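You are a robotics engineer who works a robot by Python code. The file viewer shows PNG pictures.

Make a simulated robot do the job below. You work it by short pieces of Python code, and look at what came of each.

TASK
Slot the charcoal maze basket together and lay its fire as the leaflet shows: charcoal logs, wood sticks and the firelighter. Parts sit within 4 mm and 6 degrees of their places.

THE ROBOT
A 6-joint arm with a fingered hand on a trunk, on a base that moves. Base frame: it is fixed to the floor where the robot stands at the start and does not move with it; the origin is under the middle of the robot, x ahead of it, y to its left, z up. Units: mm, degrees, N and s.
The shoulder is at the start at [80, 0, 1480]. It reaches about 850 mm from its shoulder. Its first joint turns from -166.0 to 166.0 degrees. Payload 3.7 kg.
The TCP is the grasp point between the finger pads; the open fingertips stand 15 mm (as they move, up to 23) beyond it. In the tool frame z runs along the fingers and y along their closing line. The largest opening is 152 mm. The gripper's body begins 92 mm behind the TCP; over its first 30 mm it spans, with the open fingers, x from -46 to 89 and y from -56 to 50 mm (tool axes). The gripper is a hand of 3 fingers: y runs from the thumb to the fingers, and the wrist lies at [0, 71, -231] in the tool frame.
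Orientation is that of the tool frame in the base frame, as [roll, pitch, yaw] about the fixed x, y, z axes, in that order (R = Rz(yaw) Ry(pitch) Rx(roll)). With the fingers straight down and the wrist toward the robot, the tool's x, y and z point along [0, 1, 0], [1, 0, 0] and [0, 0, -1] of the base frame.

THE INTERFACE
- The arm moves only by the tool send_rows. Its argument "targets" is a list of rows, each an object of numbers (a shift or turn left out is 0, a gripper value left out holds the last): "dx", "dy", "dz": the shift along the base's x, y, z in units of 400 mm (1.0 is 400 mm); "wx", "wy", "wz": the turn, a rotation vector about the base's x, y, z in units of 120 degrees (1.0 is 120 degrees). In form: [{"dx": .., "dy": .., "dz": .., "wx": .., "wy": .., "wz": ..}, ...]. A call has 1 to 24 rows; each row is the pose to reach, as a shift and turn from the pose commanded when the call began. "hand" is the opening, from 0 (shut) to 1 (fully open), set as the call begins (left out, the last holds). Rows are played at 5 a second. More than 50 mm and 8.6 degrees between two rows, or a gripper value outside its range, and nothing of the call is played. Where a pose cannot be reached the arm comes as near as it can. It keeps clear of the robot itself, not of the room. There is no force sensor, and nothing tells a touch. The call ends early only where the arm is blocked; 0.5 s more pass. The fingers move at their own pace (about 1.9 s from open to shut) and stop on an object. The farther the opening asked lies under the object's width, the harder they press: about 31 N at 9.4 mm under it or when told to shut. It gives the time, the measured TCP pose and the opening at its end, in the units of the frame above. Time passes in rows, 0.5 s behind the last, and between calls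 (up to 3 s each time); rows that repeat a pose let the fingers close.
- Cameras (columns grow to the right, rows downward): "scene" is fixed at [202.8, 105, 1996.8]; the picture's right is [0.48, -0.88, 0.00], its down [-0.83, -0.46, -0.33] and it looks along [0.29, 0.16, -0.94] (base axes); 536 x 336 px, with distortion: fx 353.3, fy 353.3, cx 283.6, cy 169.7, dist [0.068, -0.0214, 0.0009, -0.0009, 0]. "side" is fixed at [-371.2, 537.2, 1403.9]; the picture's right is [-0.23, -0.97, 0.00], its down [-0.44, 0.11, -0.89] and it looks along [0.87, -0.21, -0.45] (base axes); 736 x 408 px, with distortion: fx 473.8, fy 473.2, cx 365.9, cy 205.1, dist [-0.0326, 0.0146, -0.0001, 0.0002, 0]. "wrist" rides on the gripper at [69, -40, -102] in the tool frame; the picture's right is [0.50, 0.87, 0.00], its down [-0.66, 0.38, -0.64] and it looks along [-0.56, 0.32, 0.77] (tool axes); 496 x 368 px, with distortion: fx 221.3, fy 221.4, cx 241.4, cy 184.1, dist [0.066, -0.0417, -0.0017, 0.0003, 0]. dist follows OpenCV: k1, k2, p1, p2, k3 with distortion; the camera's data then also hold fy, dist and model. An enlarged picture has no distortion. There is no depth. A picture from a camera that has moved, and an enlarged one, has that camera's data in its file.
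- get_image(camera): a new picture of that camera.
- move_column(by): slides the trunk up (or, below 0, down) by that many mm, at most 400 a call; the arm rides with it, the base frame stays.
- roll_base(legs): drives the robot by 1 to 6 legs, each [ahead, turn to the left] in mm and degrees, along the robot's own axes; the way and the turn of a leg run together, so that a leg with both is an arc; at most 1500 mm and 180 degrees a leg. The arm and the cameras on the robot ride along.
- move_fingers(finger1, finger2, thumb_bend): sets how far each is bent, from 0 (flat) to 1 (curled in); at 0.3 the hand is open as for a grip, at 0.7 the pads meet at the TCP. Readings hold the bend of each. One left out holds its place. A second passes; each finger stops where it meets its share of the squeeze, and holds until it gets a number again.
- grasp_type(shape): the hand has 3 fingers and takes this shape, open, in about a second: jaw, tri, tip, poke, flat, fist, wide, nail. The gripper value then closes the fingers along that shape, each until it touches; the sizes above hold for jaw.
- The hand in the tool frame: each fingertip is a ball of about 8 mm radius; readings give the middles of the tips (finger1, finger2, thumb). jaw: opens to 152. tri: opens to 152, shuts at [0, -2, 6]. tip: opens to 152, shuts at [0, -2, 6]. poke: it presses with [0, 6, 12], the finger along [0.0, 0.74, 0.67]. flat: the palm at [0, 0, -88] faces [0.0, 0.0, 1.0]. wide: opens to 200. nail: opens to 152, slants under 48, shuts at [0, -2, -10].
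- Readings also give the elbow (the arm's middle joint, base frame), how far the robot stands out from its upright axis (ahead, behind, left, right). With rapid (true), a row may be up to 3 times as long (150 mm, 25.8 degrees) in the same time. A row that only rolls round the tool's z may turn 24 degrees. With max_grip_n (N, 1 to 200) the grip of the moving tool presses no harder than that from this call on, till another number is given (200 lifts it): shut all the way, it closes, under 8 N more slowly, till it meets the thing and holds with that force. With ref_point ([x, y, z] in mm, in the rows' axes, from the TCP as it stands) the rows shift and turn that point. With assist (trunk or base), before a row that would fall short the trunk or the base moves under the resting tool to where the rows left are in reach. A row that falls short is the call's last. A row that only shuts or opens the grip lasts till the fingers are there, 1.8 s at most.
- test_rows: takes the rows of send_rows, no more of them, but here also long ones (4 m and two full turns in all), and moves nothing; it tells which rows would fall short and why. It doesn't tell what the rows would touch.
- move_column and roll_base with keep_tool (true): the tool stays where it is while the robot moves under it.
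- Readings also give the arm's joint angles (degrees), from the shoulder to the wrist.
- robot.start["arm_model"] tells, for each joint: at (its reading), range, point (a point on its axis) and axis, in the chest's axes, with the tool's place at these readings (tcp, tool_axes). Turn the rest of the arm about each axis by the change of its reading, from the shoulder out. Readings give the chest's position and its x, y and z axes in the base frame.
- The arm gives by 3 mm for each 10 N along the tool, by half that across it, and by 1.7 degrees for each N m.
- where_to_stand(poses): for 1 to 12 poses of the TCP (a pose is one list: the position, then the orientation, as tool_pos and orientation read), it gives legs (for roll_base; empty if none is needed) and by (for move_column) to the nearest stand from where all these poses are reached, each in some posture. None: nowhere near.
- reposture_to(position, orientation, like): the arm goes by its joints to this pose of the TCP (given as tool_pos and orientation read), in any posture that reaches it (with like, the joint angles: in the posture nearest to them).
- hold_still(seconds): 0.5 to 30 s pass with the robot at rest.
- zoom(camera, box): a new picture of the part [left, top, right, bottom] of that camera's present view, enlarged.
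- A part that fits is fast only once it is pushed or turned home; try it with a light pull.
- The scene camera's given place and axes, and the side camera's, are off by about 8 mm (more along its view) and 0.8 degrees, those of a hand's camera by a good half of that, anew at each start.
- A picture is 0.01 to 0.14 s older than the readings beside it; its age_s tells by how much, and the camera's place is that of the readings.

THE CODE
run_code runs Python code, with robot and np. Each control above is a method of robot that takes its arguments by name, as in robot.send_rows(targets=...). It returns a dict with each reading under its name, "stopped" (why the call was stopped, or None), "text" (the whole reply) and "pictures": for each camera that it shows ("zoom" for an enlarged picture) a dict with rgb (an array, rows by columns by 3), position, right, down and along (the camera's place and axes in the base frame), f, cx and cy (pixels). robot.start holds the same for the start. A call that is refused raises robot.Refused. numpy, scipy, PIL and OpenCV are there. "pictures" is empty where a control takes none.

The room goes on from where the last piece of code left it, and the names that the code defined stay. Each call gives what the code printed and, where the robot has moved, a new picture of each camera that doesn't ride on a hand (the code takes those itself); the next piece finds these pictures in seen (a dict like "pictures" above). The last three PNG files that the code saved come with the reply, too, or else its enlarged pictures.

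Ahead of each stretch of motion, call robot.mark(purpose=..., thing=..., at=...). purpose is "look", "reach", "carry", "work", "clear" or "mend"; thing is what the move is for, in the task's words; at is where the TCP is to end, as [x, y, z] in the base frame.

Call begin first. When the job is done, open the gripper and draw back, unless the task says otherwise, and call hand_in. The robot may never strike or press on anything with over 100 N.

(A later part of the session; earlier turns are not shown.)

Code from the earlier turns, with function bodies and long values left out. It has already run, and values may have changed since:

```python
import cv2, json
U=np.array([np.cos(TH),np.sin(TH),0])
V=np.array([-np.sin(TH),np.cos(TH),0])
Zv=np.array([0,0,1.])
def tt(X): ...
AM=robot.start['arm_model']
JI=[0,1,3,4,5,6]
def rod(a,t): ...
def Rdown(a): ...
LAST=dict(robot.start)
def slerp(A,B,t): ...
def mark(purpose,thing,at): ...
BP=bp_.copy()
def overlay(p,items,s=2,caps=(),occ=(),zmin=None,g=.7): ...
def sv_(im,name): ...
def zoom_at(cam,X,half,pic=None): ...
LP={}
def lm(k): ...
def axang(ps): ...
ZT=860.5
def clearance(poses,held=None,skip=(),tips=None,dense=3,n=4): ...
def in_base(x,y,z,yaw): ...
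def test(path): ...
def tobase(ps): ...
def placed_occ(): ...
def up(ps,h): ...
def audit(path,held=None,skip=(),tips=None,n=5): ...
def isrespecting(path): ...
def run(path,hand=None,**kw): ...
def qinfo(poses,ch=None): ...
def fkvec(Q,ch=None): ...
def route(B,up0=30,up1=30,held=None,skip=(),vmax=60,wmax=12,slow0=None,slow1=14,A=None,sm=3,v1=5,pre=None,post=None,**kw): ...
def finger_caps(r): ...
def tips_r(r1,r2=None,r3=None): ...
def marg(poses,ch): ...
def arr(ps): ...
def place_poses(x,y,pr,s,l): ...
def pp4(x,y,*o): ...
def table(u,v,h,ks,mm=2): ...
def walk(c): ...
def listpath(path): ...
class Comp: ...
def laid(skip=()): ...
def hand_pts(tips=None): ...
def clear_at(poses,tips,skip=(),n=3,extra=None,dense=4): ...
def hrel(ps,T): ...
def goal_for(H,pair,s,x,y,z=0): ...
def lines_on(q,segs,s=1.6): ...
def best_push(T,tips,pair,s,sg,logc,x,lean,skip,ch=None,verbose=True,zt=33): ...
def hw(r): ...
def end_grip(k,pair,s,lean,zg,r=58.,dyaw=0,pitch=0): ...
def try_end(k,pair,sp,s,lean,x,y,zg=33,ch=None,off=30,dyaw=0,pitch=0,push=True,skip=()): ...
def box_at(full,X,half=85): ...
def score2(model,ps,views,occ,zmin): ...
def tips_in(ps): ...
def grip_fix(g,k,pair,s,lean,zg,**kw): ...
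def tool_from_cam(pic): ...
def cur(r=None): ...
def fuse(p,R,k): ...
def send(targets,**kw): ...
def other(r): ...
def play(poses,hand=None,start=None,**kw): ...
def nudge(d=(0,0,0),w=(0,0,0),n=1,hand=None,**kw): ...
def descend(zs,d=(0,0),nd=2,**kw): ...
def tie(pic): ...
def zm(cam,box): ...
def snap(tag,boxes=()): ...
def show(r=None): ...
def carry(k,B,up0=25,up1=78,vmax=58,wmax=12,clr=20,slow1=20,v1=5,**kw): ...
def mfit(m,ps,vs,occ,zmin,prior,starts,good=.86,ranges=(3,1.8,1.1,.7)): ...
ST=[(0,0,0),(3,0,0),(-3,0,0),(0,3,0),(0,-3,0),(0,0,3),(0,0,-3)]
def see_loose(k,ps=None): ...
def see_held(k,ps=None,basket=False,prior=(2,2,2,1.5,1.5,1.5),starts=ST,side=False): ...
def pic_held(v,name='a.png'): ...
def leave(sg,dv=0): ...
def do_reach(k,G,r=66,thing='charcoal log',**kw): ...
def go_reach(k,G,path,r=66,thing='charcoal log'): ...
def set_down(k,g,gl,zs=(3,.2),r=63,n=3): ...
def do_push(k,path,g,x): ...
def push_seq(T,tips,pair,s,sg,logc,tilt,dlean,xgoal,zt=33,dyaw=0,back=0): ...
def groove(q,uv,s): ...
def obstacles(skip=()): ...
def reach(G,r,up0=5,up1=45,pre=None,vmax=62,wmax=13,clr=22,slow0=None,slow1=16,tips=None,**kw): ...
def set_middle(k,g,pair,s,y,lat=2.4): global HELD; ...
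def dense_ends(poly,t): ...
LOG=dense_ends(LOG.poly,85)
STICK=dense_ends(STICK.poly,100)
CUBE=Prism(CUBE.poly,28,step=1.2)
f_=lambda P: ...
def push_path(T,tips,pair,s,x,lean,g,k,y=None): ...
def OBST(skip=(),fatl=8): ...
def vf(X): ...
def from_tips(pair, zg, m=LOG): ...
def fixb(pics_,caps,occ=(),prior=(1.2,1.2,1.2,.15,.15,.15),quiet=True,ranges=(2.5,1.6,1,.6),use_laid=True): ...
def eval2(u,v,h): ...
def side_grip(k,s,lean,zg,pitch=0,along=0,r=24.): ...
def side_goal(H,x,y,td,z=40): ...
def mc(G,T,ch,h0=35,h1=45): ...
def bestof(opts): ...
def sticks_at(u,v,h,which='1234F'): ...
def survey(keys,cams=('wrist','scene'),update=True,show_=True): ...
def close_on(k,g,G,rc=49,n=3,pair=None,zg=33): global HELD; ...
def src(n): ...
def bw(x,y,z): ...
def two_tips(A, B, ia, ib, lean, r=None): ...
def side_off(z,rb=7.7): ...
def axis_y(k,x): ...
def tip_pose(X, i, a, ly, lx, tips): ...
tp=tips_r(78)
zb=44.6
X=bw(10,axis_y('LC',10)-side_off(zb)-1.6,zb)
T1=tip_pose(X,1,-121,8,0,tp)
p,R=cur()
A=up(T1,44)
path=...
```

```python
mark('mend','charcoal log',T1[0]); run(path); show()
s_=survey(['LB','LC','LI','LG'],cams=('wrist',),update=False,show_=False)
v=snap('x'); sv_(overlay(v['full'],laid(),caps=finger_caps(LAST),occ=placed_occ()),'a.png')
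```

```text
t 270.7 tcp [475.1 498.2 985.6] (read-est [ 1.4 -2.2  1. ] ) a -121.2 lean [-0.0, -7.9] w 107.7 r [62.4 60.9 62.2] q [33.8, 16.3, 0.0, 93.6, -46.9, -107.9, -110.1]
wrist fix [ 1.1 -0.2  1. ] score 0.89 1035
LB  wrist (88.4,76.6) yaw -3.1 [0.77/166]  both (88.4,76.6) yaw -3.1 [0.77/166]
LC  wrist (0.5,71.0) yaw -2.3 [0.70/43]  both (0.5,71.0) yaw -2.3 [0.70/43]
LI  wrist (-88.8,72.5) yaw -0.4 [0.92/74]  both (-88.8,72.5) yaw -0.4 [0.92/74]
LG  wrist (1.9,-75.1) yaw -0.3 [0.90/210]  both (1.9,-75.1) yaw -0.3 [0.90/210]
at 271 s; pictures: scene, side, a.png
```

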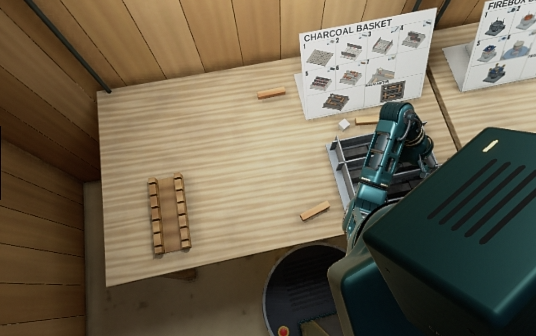

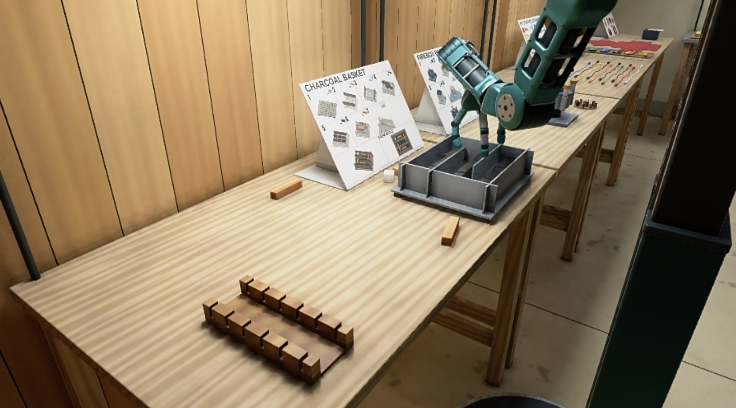

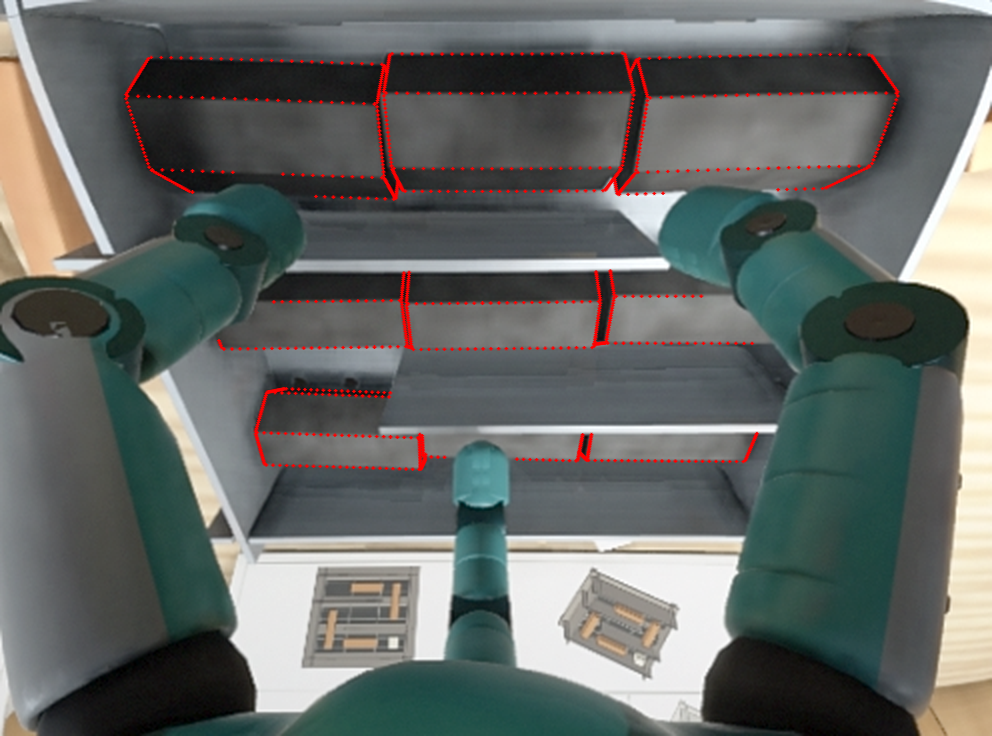

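```python
path=[up(T1,z) for z in(41,32,18,7,1.5,0)]
run(path,hand=hw(78)); show()
def tips_b():
    p,R=cur(); return [tobase((p+R@np.array(t),R))[0].round(1).tolist() for t in LAST['fingertips']]
print(tips_b())
s_=survey(['LG'],cams=('wrist',),update=False,show_=False); print(tips_b())
v=snap('x'); sv_(overlay(v['full'],laid(),caps=finger_caps(LAST),occ=placed_occ()),'a.png')
q=zoom_at('scene',bw(30,70,45),45); sv_(overlay(q,laid(),caps=finger_caps(LAST),occ=placed_occ(),g=.6),'b.png')
```

```text
t 272.3 tcp [474.9 498.4 941.3] (read-est [-0.3 -0.9 -1.5] ) a -121.2 lean [0.0, -8.0] w 140.0 r [78.7 78.5 79.1] q [33.3, 15.3, 0.0, 84.9, -45.5, -101.6, -102.6]
[[-60.0, -64.2, 60.9], [9.8, 51.7, 44.1], [76.6, -66.1, 61.3]]
wrist fix [-0.6  0.  -0.5] score 0.90 762
LG  wrist (1.5,-75.2) yaw -0.3 [0.92/168]  both (1.5,-75.2) yaw -0.3 [0.92/168]
[[-60.7, -64.3, 60.3], [8.9, 51.6, 43.3], [75.9, -66.0, 60.6]]
at 272 s; pictures: scene, side, a.png, b.png
```

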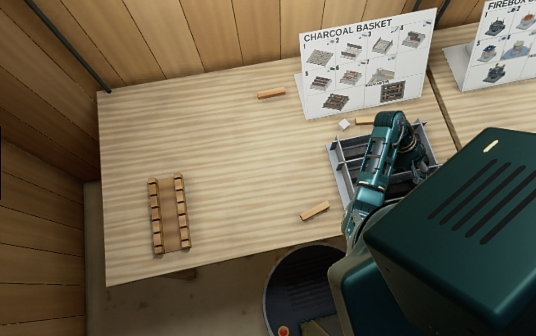

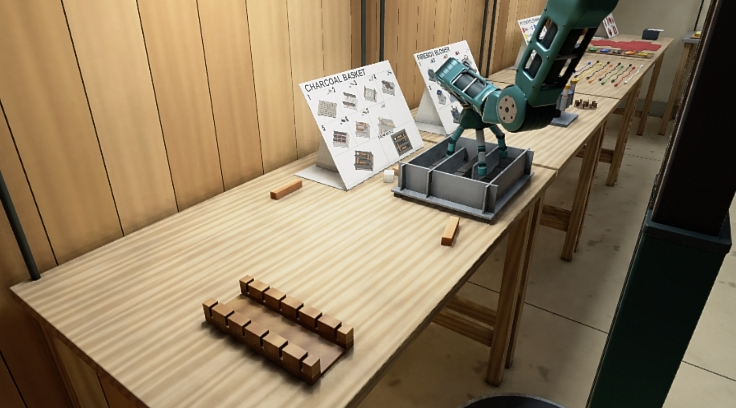

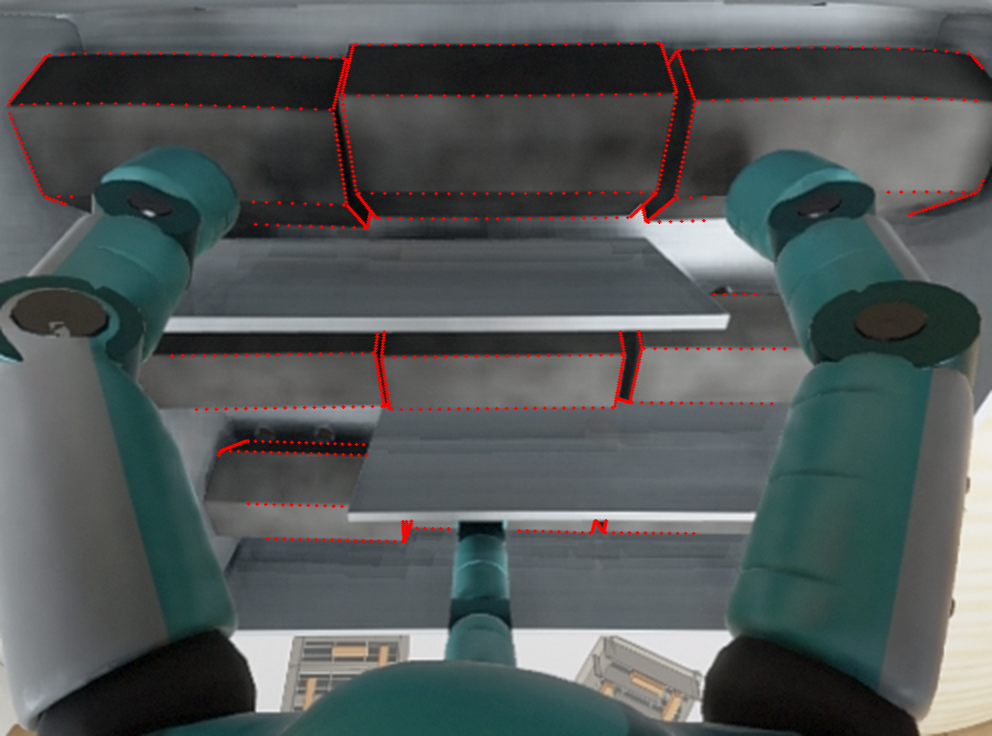

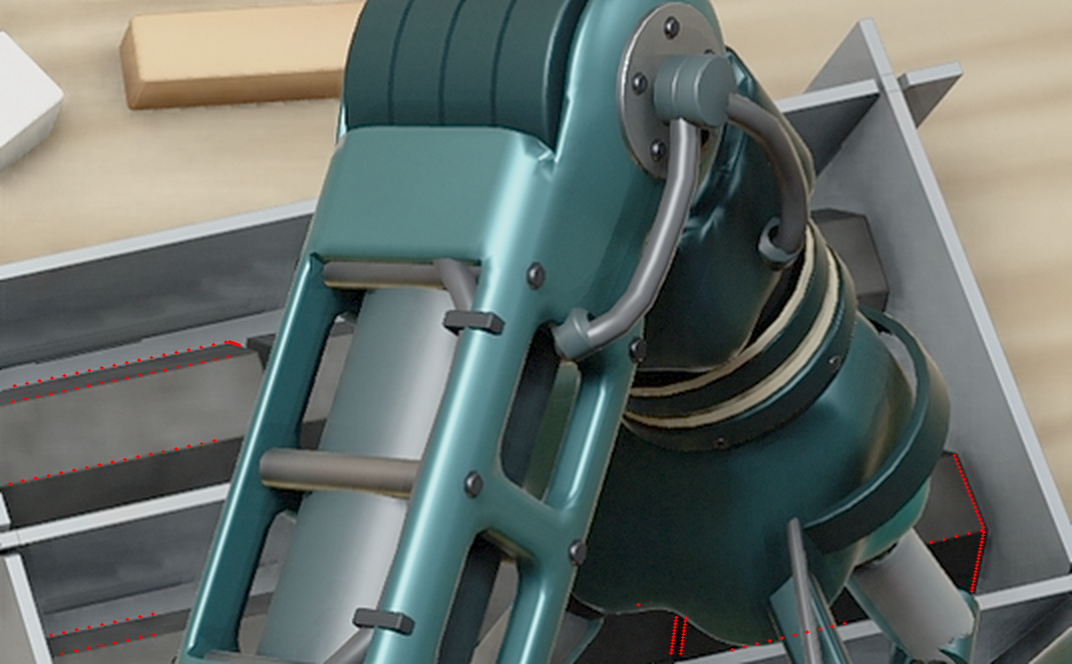

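```python
box=[190,245,320,290]
s0=survey(['LC'],cams=('wrist',),update=False,show_=False)
q0=zm('wrist',box)
nudge((0,3.5,0),n=3); show()
s_=survey(['LC','LB'],cams=('wrist',),update=False,show_=False); print(tips_b())
q1=zm('wrist',box); caps=finger_caps(LAST)
sv_(np.vstack([cv2.resize(q0['rgb'],None,fx=2,fy=2),overlay(q1,laid([ 'LC'])+[(LOG,in_base(0.7,74,0,90))],caps=caps,occ=placed_occ())]),'a.png')
```

```text
wrist fix [ 0.1  0.  -0. ] score 0.90 763
LC  wrist (0.1,71.1) yaw -2.4 [0.88/26]  both (0.1,71.1) yaw -2.4 [0.88/26]
t 273.2 tcp [474.4 501.7 940.6] (read-est [ 1.4 -1.2  1.1] ) a -121.1 lean [-0.0, -8.1] w 139.1 r [78.7 77.8 79.1] q [33.1, 15.7, 0.0, 84.3, -45.5, -101.7, -102.4]
wrist fix [-0.   0.1  0.7] score 0.89 728
LC  wrist (0.2,72.1) yaw -1.4 [0.87/31]  both (0.2,72.1) yaw -1.4 [0.87/31]
LB  wrist (88.4,76.7) yaw -3.3 [0.77/115]  both (88.4,76.7) yaw -3.3 [0.77/115]
[[-60.5, -61.1, 61.1], [9.0, 54.3, 44.6], [76.1, -62.7, 61.5]]
at 273 s; pictures: scene, side, a.png
```

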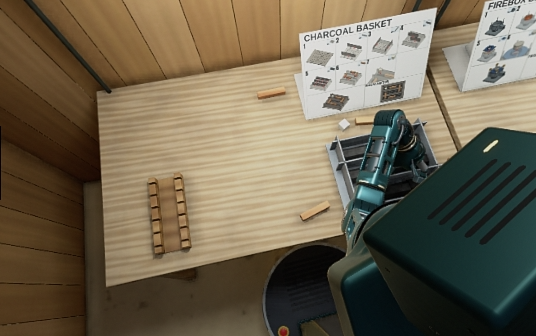

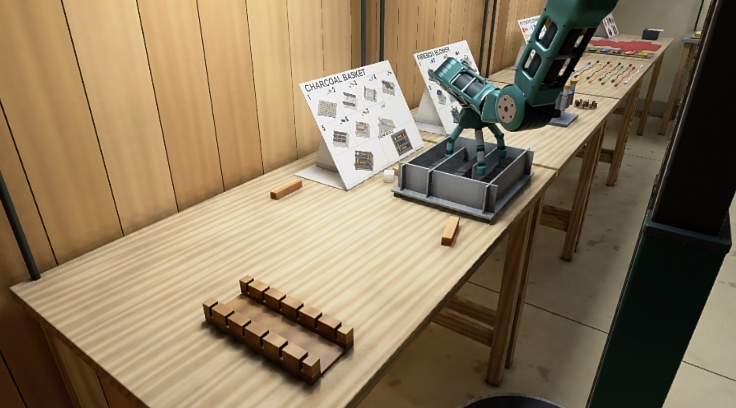

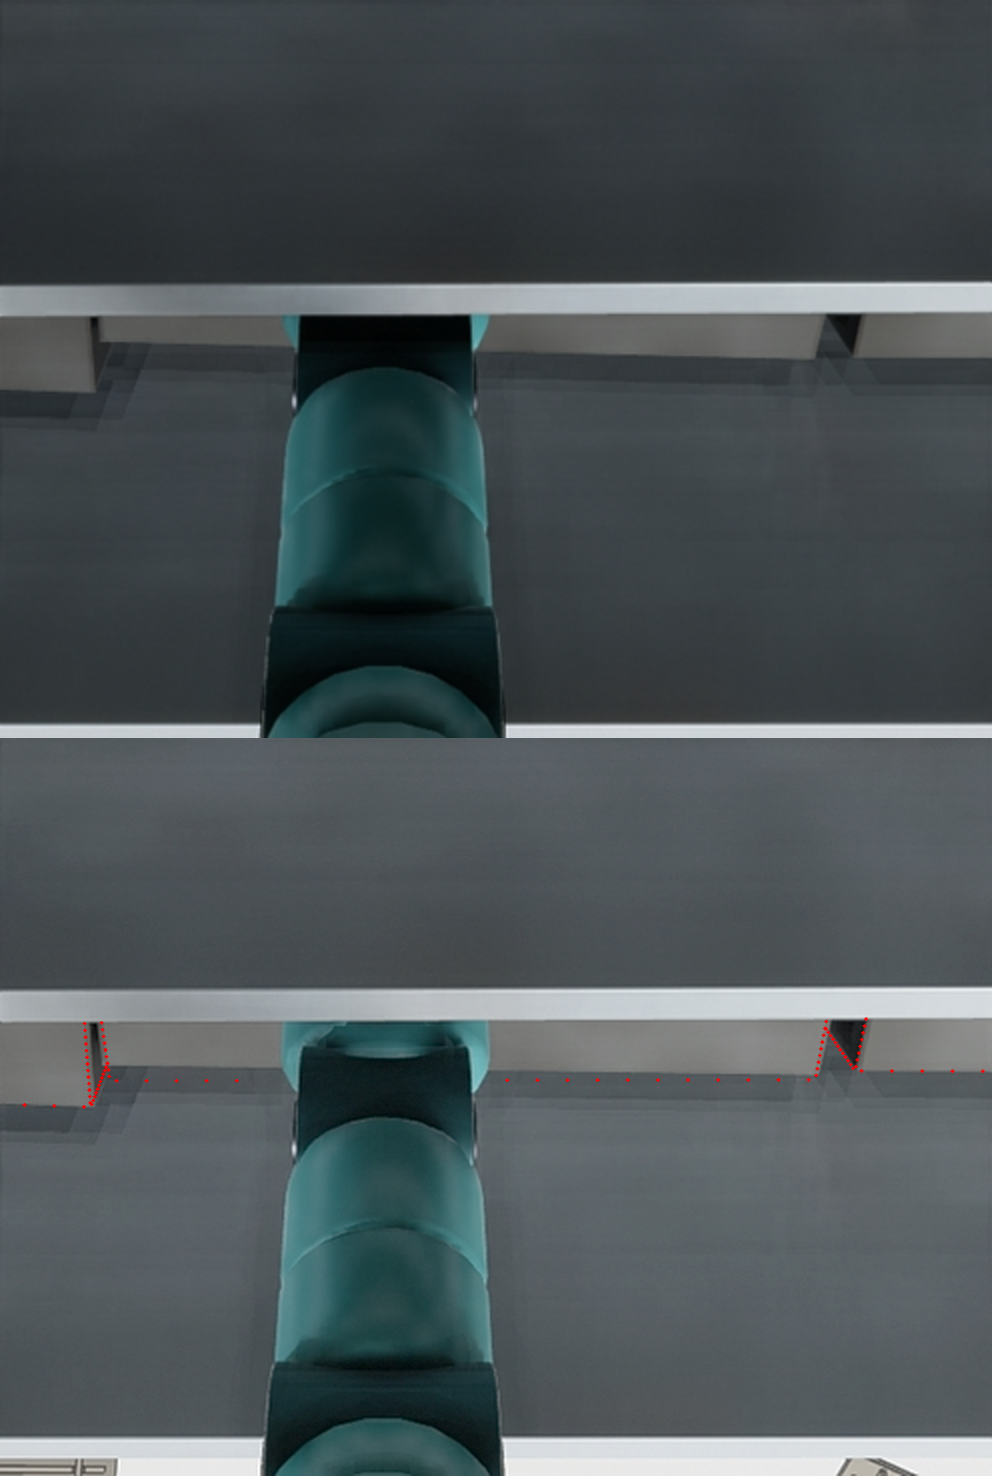

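```python
tp=[list(t) for t in LAST['fingertips']]; zb=44.2
LP['LB']=in_base(88.4,76.7,0,90-3.2); LP['LC']=in_base(.3,73.8,0,90)
X=bw(78,axis_y('LB',78)+side_off(zb)+1.2,zb); T2=tip_pose(X,2,-120,-10,6,tp)
print(clear_at([up(T2,44),T2,(T2[0]-V*6,T2[1])],tp,skip=['LB'],n=5),qinfo([T2,up(T2,44)]))
p,R=cur(); P1=(p+V*2.1,R); A0=(p+V*1+Zv*6,R)
path=route(up(T2,40),up0=36,up1=2,A=A0,tips=tp,ob=OBST(),clr=16,vmax=45,wmax=8.4,slow1=None,v1=8)
path=[(p+V*1.2,R),P1,P1,A0]+path
audit(path,tips=tp); listpath(path)
```

```text
[(4.3, 'back', 'f1', 1.0), (9.7, 'LI', 'f1', 1.0), (16.2, 'LC', 'f1', 2.0), (35.3, 'base', 'th', 1.0), (39.6, 'drear', 'f1', 2.0)] m 18.3 J2  32.6 J6  -96.7 J7  -86.7 D 558
Traceback (most recent call last):
  File "code195", line 6, in <module>
    path=route(up(T2,40),up0=36,up1=2,A=A0,tips=tp,ob=OBST(),clr=16,vmax=45,wmax=8.4,slow1=None,v1=8)
  File "code73", line 5, in route
    dense=join(first+[plan(A1,B1,held,skip,**kw),seg(B1,B)],sm)
                      ~~~~^^^^^^^^^^^^^^^^^^^^^^
  File "code75", line 14, in plan
    Pe,Re=fkvec(np.array([qa,qb]),ch); ea,eb=A[0]-Pe[0],B[0]-Pe[1]; upA,upB=A[1].T@Zv,B[1].T@Zv
          ~~~~~^^^^^^^^^^^^^^^^^^^^^^
  File "code55", line 13, in fkvec
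    Ri=Rot.from_rotvec(np.outer(np.radians(Q[:,i]-q0[i]),AX[i])).as_matrix(); t=np.einsum('nij,nj->ni',R,PT[i]-Ri@PT[i])+t; R=R@Ri
                                                  ~~^^^
KeyError: 0
at 273 s; pictures: none, as the robot has not moved
```

```python
q0=np.array(AM['at'])[JI]
qq=np.array(LAST['joint angles'])[JI]; Pk,Rk=fkvec(qq[None]); print('fk error',(Pk[0]-cur()[0]).round(1))
import types, dis
def used_globals():
    out={}
    def walk(co,nm):
        for ins in dis.get_instructions(co):
            if ins.opname=='LOAD_GLOBAL' and ins.argval in globals() and not isinstance(globals()[ins.argval],(types.FunctionType,types.ModuleType,type)): out.setdefault(ins.argval,set()).add(nm)
        for c_ in co.co_consts:
            if isinstance(c_,types.CodeType): walk(c_,nm)
    for nm,f in list(globals().items()):
        if isinstance(f,types.FunctionType) and f.__code__.co_filename.startswith('code'): walk(f.__code__,nm)
    return out
ug=used_globals(); print({k:(sorted(v)[:3] if len(k)<4 else '') for k,v in ug.items()})
p,R=cur(); P1=(p+V*2.1,R); A0=(p+V*1+Zv*6,R)
path=route(up(T2,40),up0=36,up1=2,A=A0,tips=tp,ob=OBST(),clr=16,vmax=45,wmax=8.4,slow1=None,v1=8)
path=[(p+V*1.2,R),P1,P1,A0]+path
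audit(path,tips=tp); listpath(path)
```

```text
fk error [-1.2 -2.3  1.1]
{'robot': '', 'RT': ['_obst', '_obst2', '_obst3'], 'Z': ['topface'], 'PT': ['fk', 'fkvec'], 'AX': ['fk', 'fkvec'], 'q0': ['fk', 'fkvec'], 'TCP0': '', 'R0': ['fk', 'fkvec'], 'U': ['Rdown', 'Rg', '_obstacles_prev'], 'V': ['Rdown', 'Rg', 'goal_for'], 'Zv': ['Rdown', '_obst2', '_obst3'], 'TH': ['chest'], 'RG': ['marg', 'margin', 'margv'], 'WO': ['finger_caps', 'hand_pts', 'ika'], 'L1': ['ika', 'ikfast', 'ikvec'], 'L2': ['ika', 'ikfast', 'ikvec'], 'oa': ['ika', 'ikfast', 'ikvec'], 'ob': ['ika', 'ikfast', 'ikvec'], 'Rz': ['ika', 'ikfast', 'ikvec'], 'picks': '', 'places': '', 'BC': ['best', 'opts'], 'EST': ['cur', 'fuse', 'see_held'], 'LAST': '', 'FUSED': '', 'VIEWS': '', 'P0': ['which', 'zoom_at'], 'CAL': ['cap_rz', 'cc'], 'HI': ['holes_local'], 'FANG': '', 'SW': ['bslot', 'tslot'], 'HP': ['bslot', 'rack_grip', 'tslot'], 'TAB': ['tab'], 'DIM': ['fitdims', 'mk_models'], 'LONG': '', 'CROSS': '', 'DIV': ['mk_models'], 'RP': ['_obst', 'div_eval', 'occ_'], 'MOD': ['_obst', 'occ_'], 'LOG': ['lm'], 'STICK': '', 'CUBE': '', 'BP': ['_obst', 'in_base', 'measure'], 'BASE': '', 'PLACED': '', 'WB': ['measure'], 'ZT': ['_obst', 'pick_opts', 'plan'], 'LP': ['_obst', 'axis_y', 'do_push'], 'THIRD': '', 'PL': ['stand_eval'], 'OPT': ['stand_eval', 'table'], 'logs': '', 'PK': ['stand_eval'], 'same': '', 'sticks': '', 'slots': '', 'used': '', 'INB': ['laid', 'see_held', 'set_down'], 'BASK': '', 'PAIR': '', 'CD': ['push_seq'], 'WALLS': '', 'ST': ['do_push', 'see_loose', 'set_down'], 'HELD': '', 'QUAD': '', 'Hm': ['f_'], 'G': ['vf'], 'g': ['from_tips'], 'CP': ['eval2'], 'cands': '', 'rem': ['eval2']}
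10 rows; margin/jump [7.8, 6.3] J2min 16.2 max lean 12 | every row is in reach
    [(-4.2, 'hand', 'LC', 2), (7.9, 'hand', 'drear', 0), (9.6, 'hand', 'dfront', 2), (10.5, 'hand', 'back', 9), (12.0, 'hand', 'LE', 0)]
[474. 503. 941.] -121 8 [  33.   16.   83.  -45. -102. -102.]
[474. 504. 941.] -121 8 [  33.   16.   83.  -45. -102. -102.]
[474. 504. 941.] -121 8 [  33.   16.   83.  -45. -102. -102.]
[474. 503. 947.] -121 8 [  33.   16.   85.  -46. -103. -103.]
[474. 503. 965.] -121 8 [  33.   16.   88.  -46. -105. -105.]
[475. 524. 985.] -121 6 [  32.   19.   89.  -45. -107. -106.]
[476. 567. 986.] -121 3 [  32.   23.   84.  -40. -105. -102.]
[477. 610. 986.] -121 6 [  31.   28.   78.  -35. -102.  -97.]
[477. 642. 986.] -121 10 [ 31.  31.  72. -32. -98. -93.]
[477. 658. 984.] -121 12 [ 30.  33.  69. -30. -96. -91.]
at 273 s; pictures: scene, side
```

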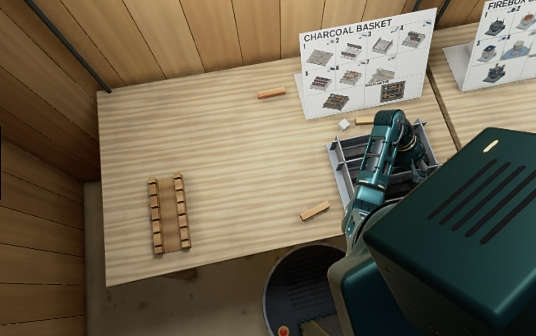

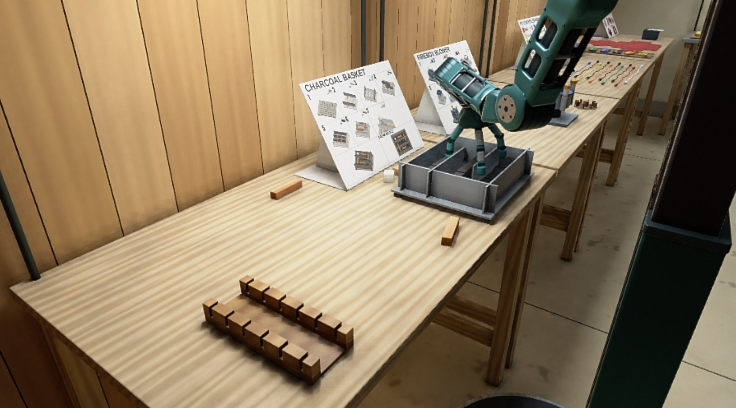

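```python
mark('mend','charcoal log',T2[0]); run(path); show()
s_=survey(['LB','LC','LI'],cams=('wrist',),update=True,show_=False); print(tips_b())
v=snap('x'); sv_(overlay(v['full'],laid(),caps=finger_caps(LAST),occ=placed_occ()),'a.png')
```

```text
t 275.8 tcp [477.1 657.8 983.5] (read-est [-0.3 -0.1 -0.2] ) a -120.9 lean [-5.9, 9.9] w 140.4 r [78.7 78.6 79.1] q [30.5, 32.4, 0.0, 69.4, -30.2, -96.4, -91.5]
wrist fix [-0.1  0.9  0.1] score 0.94 253
LB  wrist (87.7,76.5) yaw -3.0 [0.91/101]  both (87.7,76.5) yaw -3.0 [0.91/101]
LC  wrist (1.0,75.6) yaw 0.1 [0.99/116]  both (1.0,75.6) yaw 0.1 [0.99/116]
LI  wrist (-88.9,72.7) yaw -0.4 [0.96/113]  both (-88.9,72.7) yaw -0.4 [0.96/113]
[[-58.6, 96.7, 98.3], [10.8, 213.4, 110.8], [77.2, 97.2, 83.8]]
at 276 s; pictures: scene, side, a.png
```

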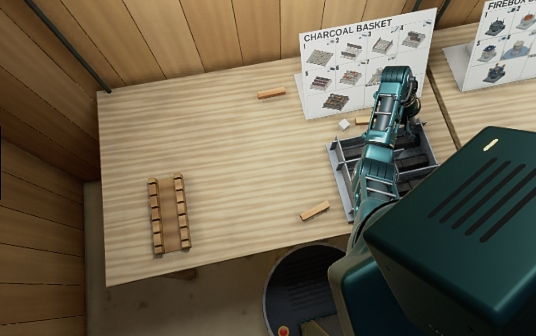

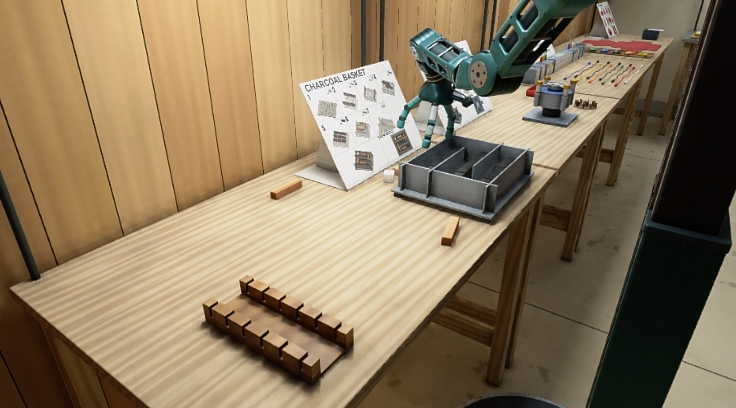

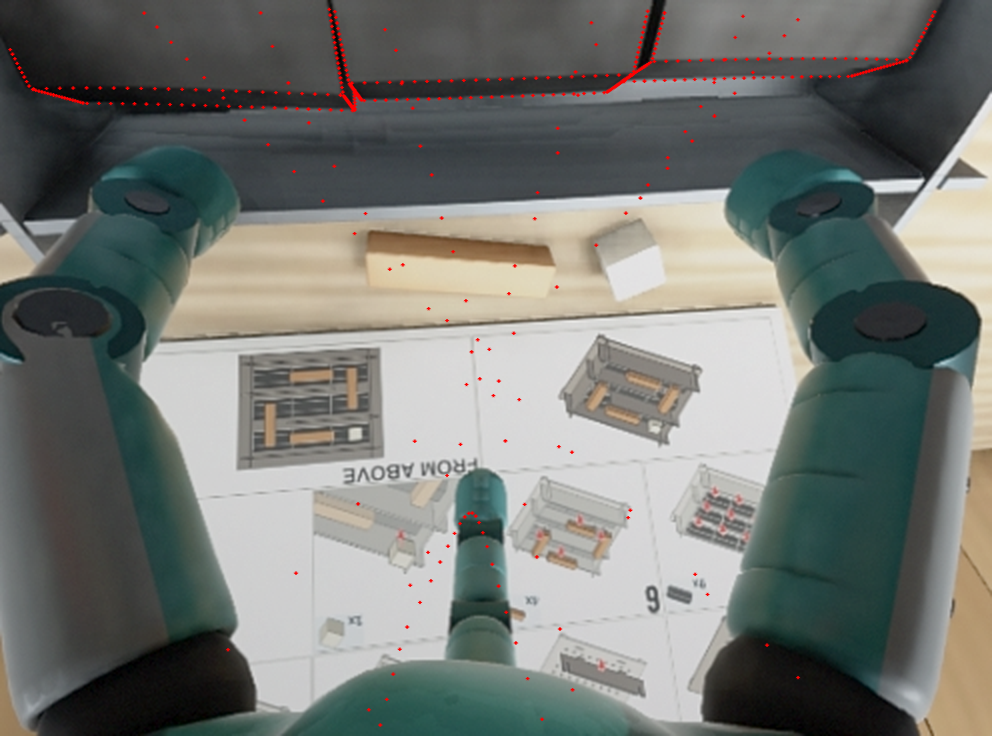

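```python
def see_any(k,ps=None,size=80,floor=None,prior=(3,3,.6,.2,.2,2),fix=None):
    m=lm(k); ps=ps or LP[k]; v=snap(k); caps=finger_caps(LAST); top=m.poly[:,1].max()
    zs=[zm('wrist',box_at(v['full'],ps[0]+ps[1]@np.array([0,y,top*.6]),size)) for y in((-m.t*.3,m.t*.3) if k!='F' else (0,))]
    others=placed_occ()+[(lm(j),LP[j]) for j in LP if j!=k]; vs=[(q,caps,.15) for q in zs]
    g,sc=mfit(m,ps,vs,others,floor or ZT+2,prior,ST[:5])
    print(k,'seen at',tt(g[0]).round(1),'d',tt(g[0]-LP[k][0]).round(1),'ang %.1f dyaw %.1f'%(axang(g),axang(g)-axang(LP[k])),'score %.2f %d'%sc)
    v.update(g=g,zs=zs,caps=caps,occ=others,m=m); return g,v
g3,v3=see_any('S3',size=60); gF,vF=see_any('F',size=60)
sv_(np.hstack([overlay(q,[(vv['m'],vv['g'])],s=1,caps=vv['caps']) for vv in(v3,vF) for q in vv['zs']]),'a.png')
qL=zm('wrist',[105,160,205,245]); sv_(cv2.resize(qL['rgb'][::-1,::-1].copy(),None,fx=2.4,fy=2.4,interpolation=cv2.INTER_CUBIC),'b.png')
print(STICK.poly,STICK.t,CUBE.poly,CUBE.t)
```

```text
S3 seen at [476.4 714.7 860.8] d [ 1.   1.2 -0.5] ang -9.0 dyaw -0.2 score 0.92 155
F seen at [382.3 716.1 860.5] d [ 0.   0.9 -0.3] ang 28.2 dyaw 1.3 score 0.91 132
[[-10.   0.]
 [ 10.   0.]
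 [ 10.  20.]
 [-10.  20.]] 100 [[-14.   0.]
 [ 14.   0.]
 [ 14.  26.]
 [-14.  26.]] 28
at 276 s; pictures: a.png, b.png
```

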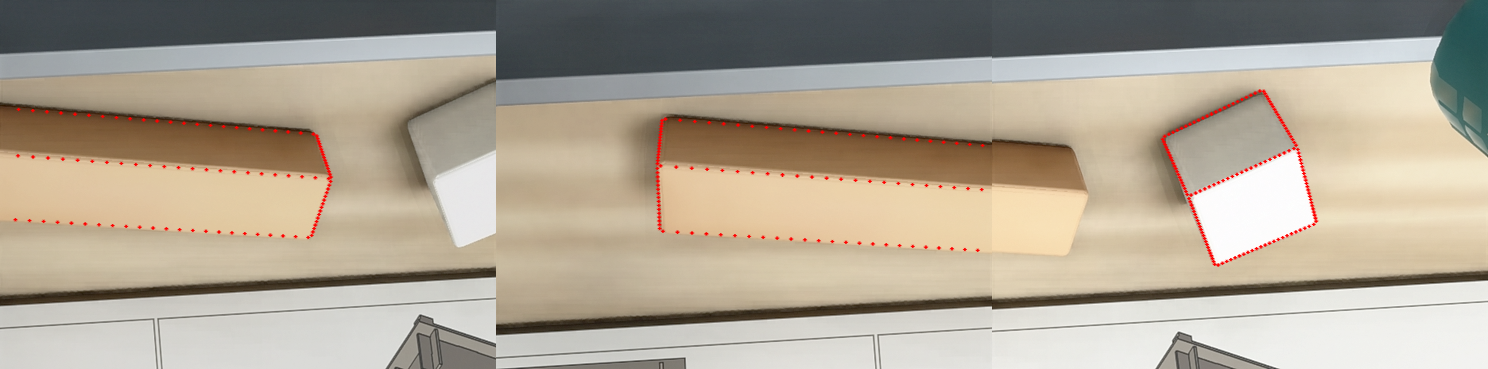

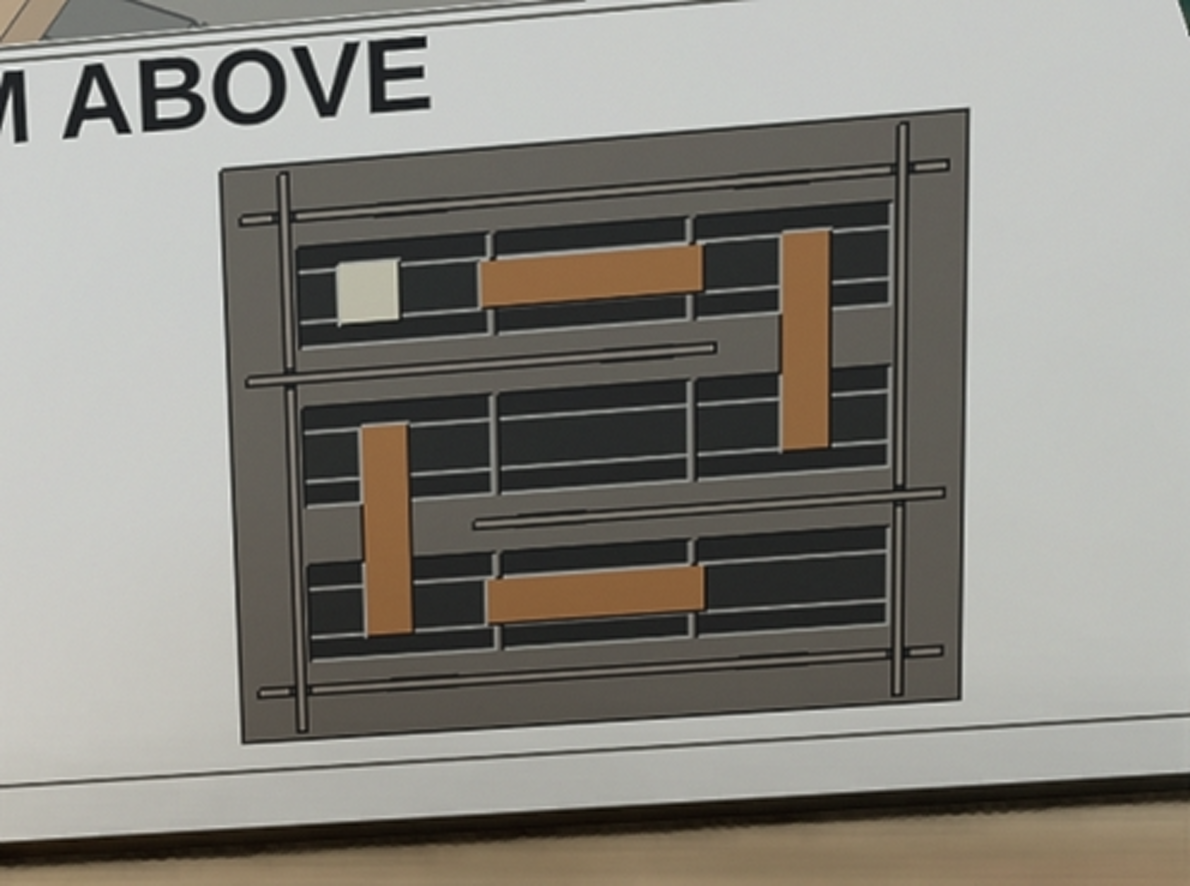

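```python
LP['S3']=g3; LP['F']=gF
tp=[list(t) for t in LAST['fingertips']]; zb=44.0
Xs=bw(78,axis_y('LB',78)+side_off(zb)+1.3,zb); T2=tip_pose(Xs,2,-120,-10,6,tp); dy=tobase((Xs,T2[1]))[0][1]-(74+side_off(zb)+.5); print('push',dy)
path=[up(T2,z) for z in(33,18,7,1.5,0)]+[(T2[0]-V*dy*f,T2[1]) for f in(.35,.75,1)]
print(clearance(path,tips=tp,skip=['LB']),test(path))
run(path); show(); print(tips_b())
s_=survey(['LB','LC'],cams=('wrist','scene'),update=False,show_=True); print(tips_b())
```

```text
push 3.8020603272155142
[(4.4, 'hand', 'back', 4), (9.5, 'hand', 'LI', 7), (16.5, 'hand', 'LC', 7), (35.1, 'hand', 'base', 4)] every row is in reach
t 277.5 tcp [477.5 653.8 943.4] (read-est [ 1.5 -1.3 -0.7] ) a -121.1 lean [-5.9, 9.9] w 140.4 r [78.7 78.6 77.9] q [30.8, 31.8, 0.0, 61.6, -30.1, -89.1, -87.3]
[[-57.7, 92.1, 58.0], [11.9, 208.8, 70.7], [77.0, 92.7, 44.1]]
wrist fix [ 0.5  0.6 -0.8] score 0.93 324
scene fix [-0.3  0.2  0.5] score 0.74 1792
LB  wrist (87.9,75.9) yaw -3.4 [0.59/51]  scene (88.6,76.5) yaw -6.1 [0.35/123]  both (88.2,75.5) yaw -4.4 [0.39/171]
LC  wrist (1.0,75.7) yaw 0.2 [0.94/88]  scene -  both (1.0,75.7) yaw 0.2 [0.94/88]
[[-57.4, 92.8, 57.3], [12.6, 209.3, 69.7], [77.2, 93.0, 43.2]]
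at 278 s; pictures: scene, side, a.png, b.png
```

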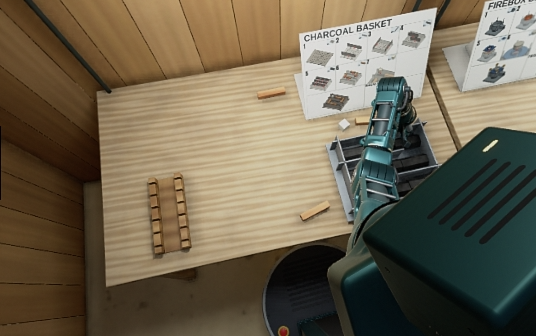

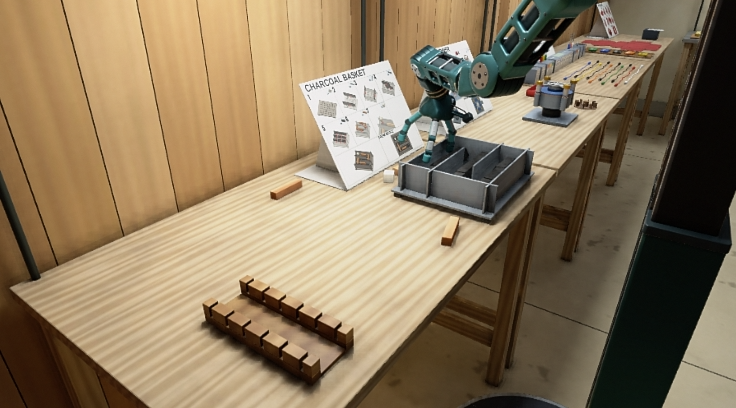

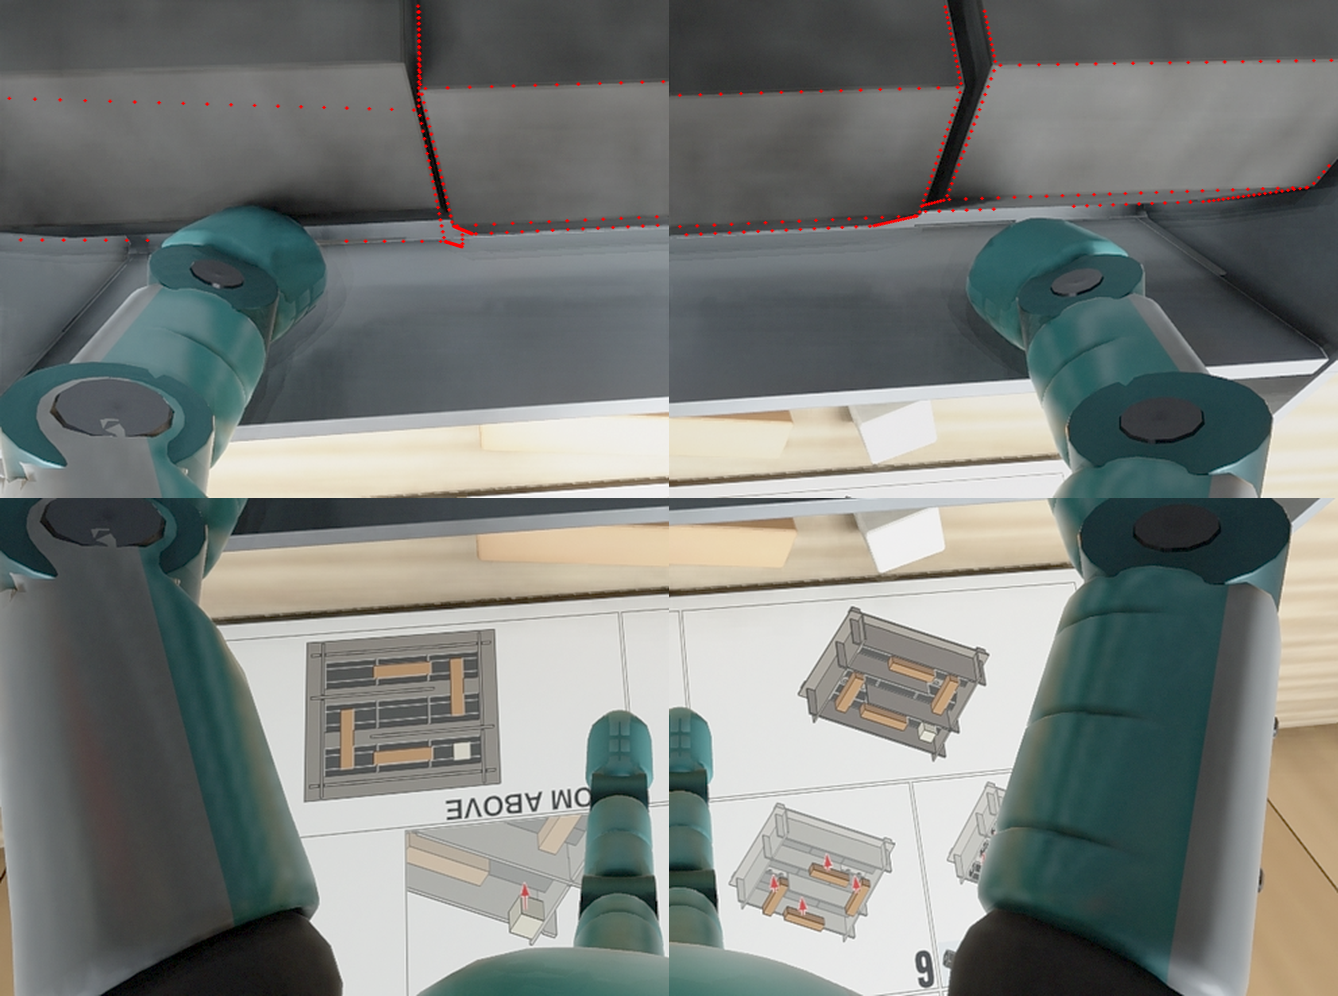

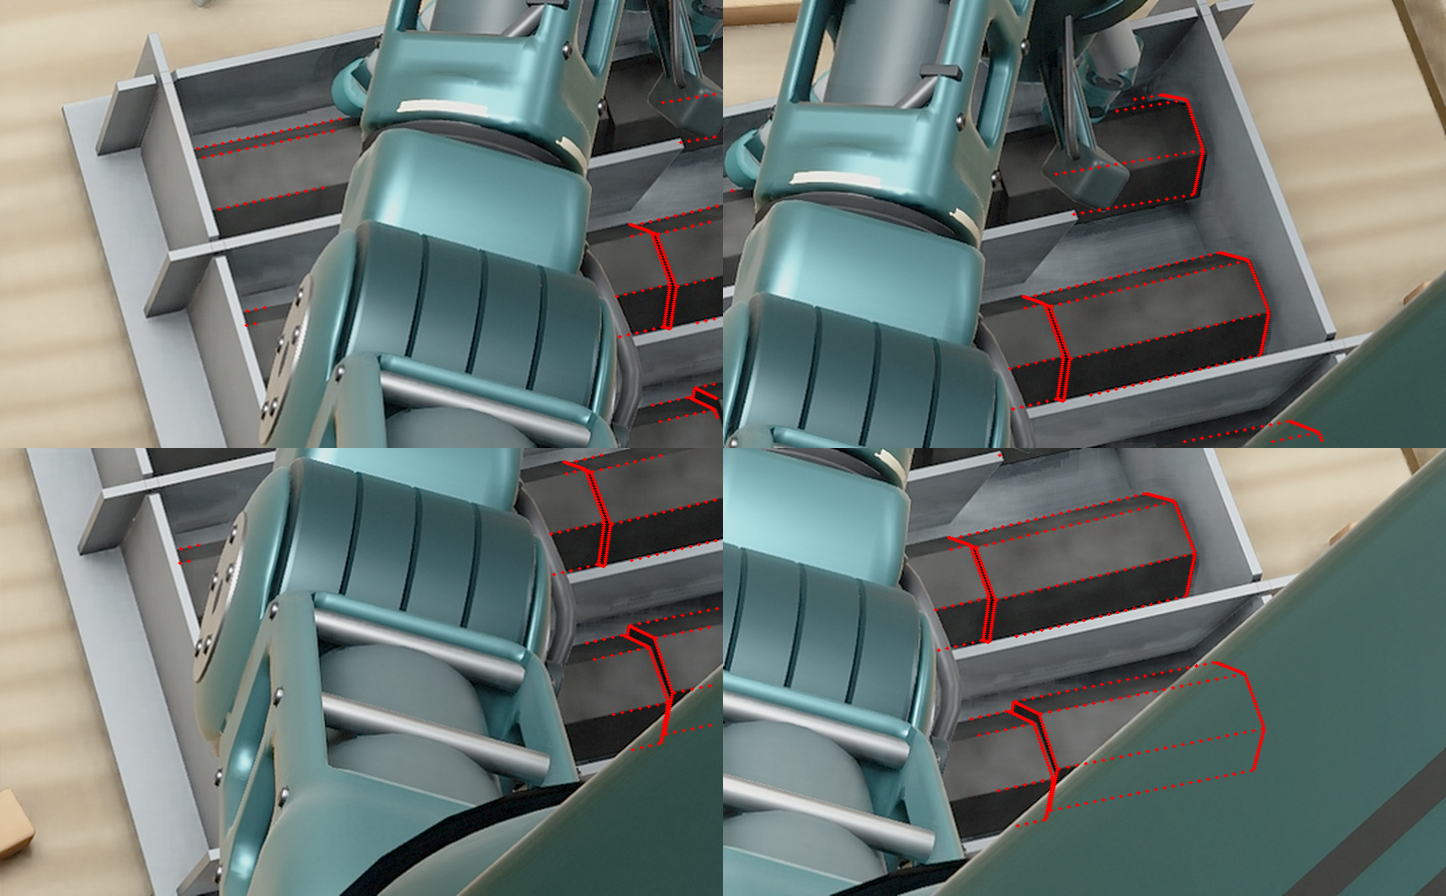

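```python
caps=finger_caps(LAST); occ=placed_occ()+laid(['LB'])
for pr in((2,2,.05,.02,.02,2),(2,2,1,3,3,2)):
    vs=[(q,caps,.15) for q in s_['wrist']['LB']+s_['wq'][:1]]+[(q,caps,.25) for q in s_['scene']['LB']]
    g,sc=mfit(LOG,in_base(88.8,73,0,90),vs,occ,BP[2]+.5,pr,ST[:5]); b=tobase(g)
    print(b[0].round(1),'yaw %.1f'%((np.degrees(np.arctan2(b[1][1,0],b[1][0,0]))+45)%90-45),'roll %.1f'%np.degrees(np.arcsin(b[1][2,0])),sc)
    if pr[2]<.1: gB=g
sv_(np.hstack([overlay(s_['wq'][0],[(LOG,gB)],s=1.4,caps=caps,occ=occ,g=.6),cv2.resize(overlay(s_['sceneq'][1],[(LOG,gB)],s=1.4,caps=caps,occ=occ,g=.6),(750,515))[:515]]),'a.png')
```

```text
[88.3 72.5  0. ] yaw -0.1 roll -0.0 (np.float64(0.7573770491803279), 305)
[88.4 71.9  0.8] yaw -0.3 roll 0.1 (np.float64(0.8653198653198653), 297)
Traceback (most recent call last):
  File "code201", line 7, in <module>
    sv_(np.hstack([overlay(s_['wq'][0],[(LOG,gB)],s=1.4,caps=caps,occ=occ,g=.6),cv2.resize(overlay(s_['sceneq'][1],[(LOG,gB)],s=1.4,caps=caps,occ=occ,g=.6),(750,515))[:515]]),'a.png')
        ~~~~~~~~~^^^^^^^^^^^^^^^^^^^^^^^^^^^^^^^^^^^^^^^^^^^^^^^^^^^^^^^^^^^^^^^^^^^^^^^^^^^^^^^^^^^^^^^^^^^^^^^^^^^^^^^^^^^^^^^^^^^^^^^^^^^^^^^^^^^^^^^^^^^^^^^^^^^^^^^^^^^^^
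ValueError: all the input array dimensions except for the concatenation axis must match exactly, but along dimension 0, the array at index 0 has size 516 and the array at index 1 has size 515
at 278 s; pictures: none, as the robot has not moved
```

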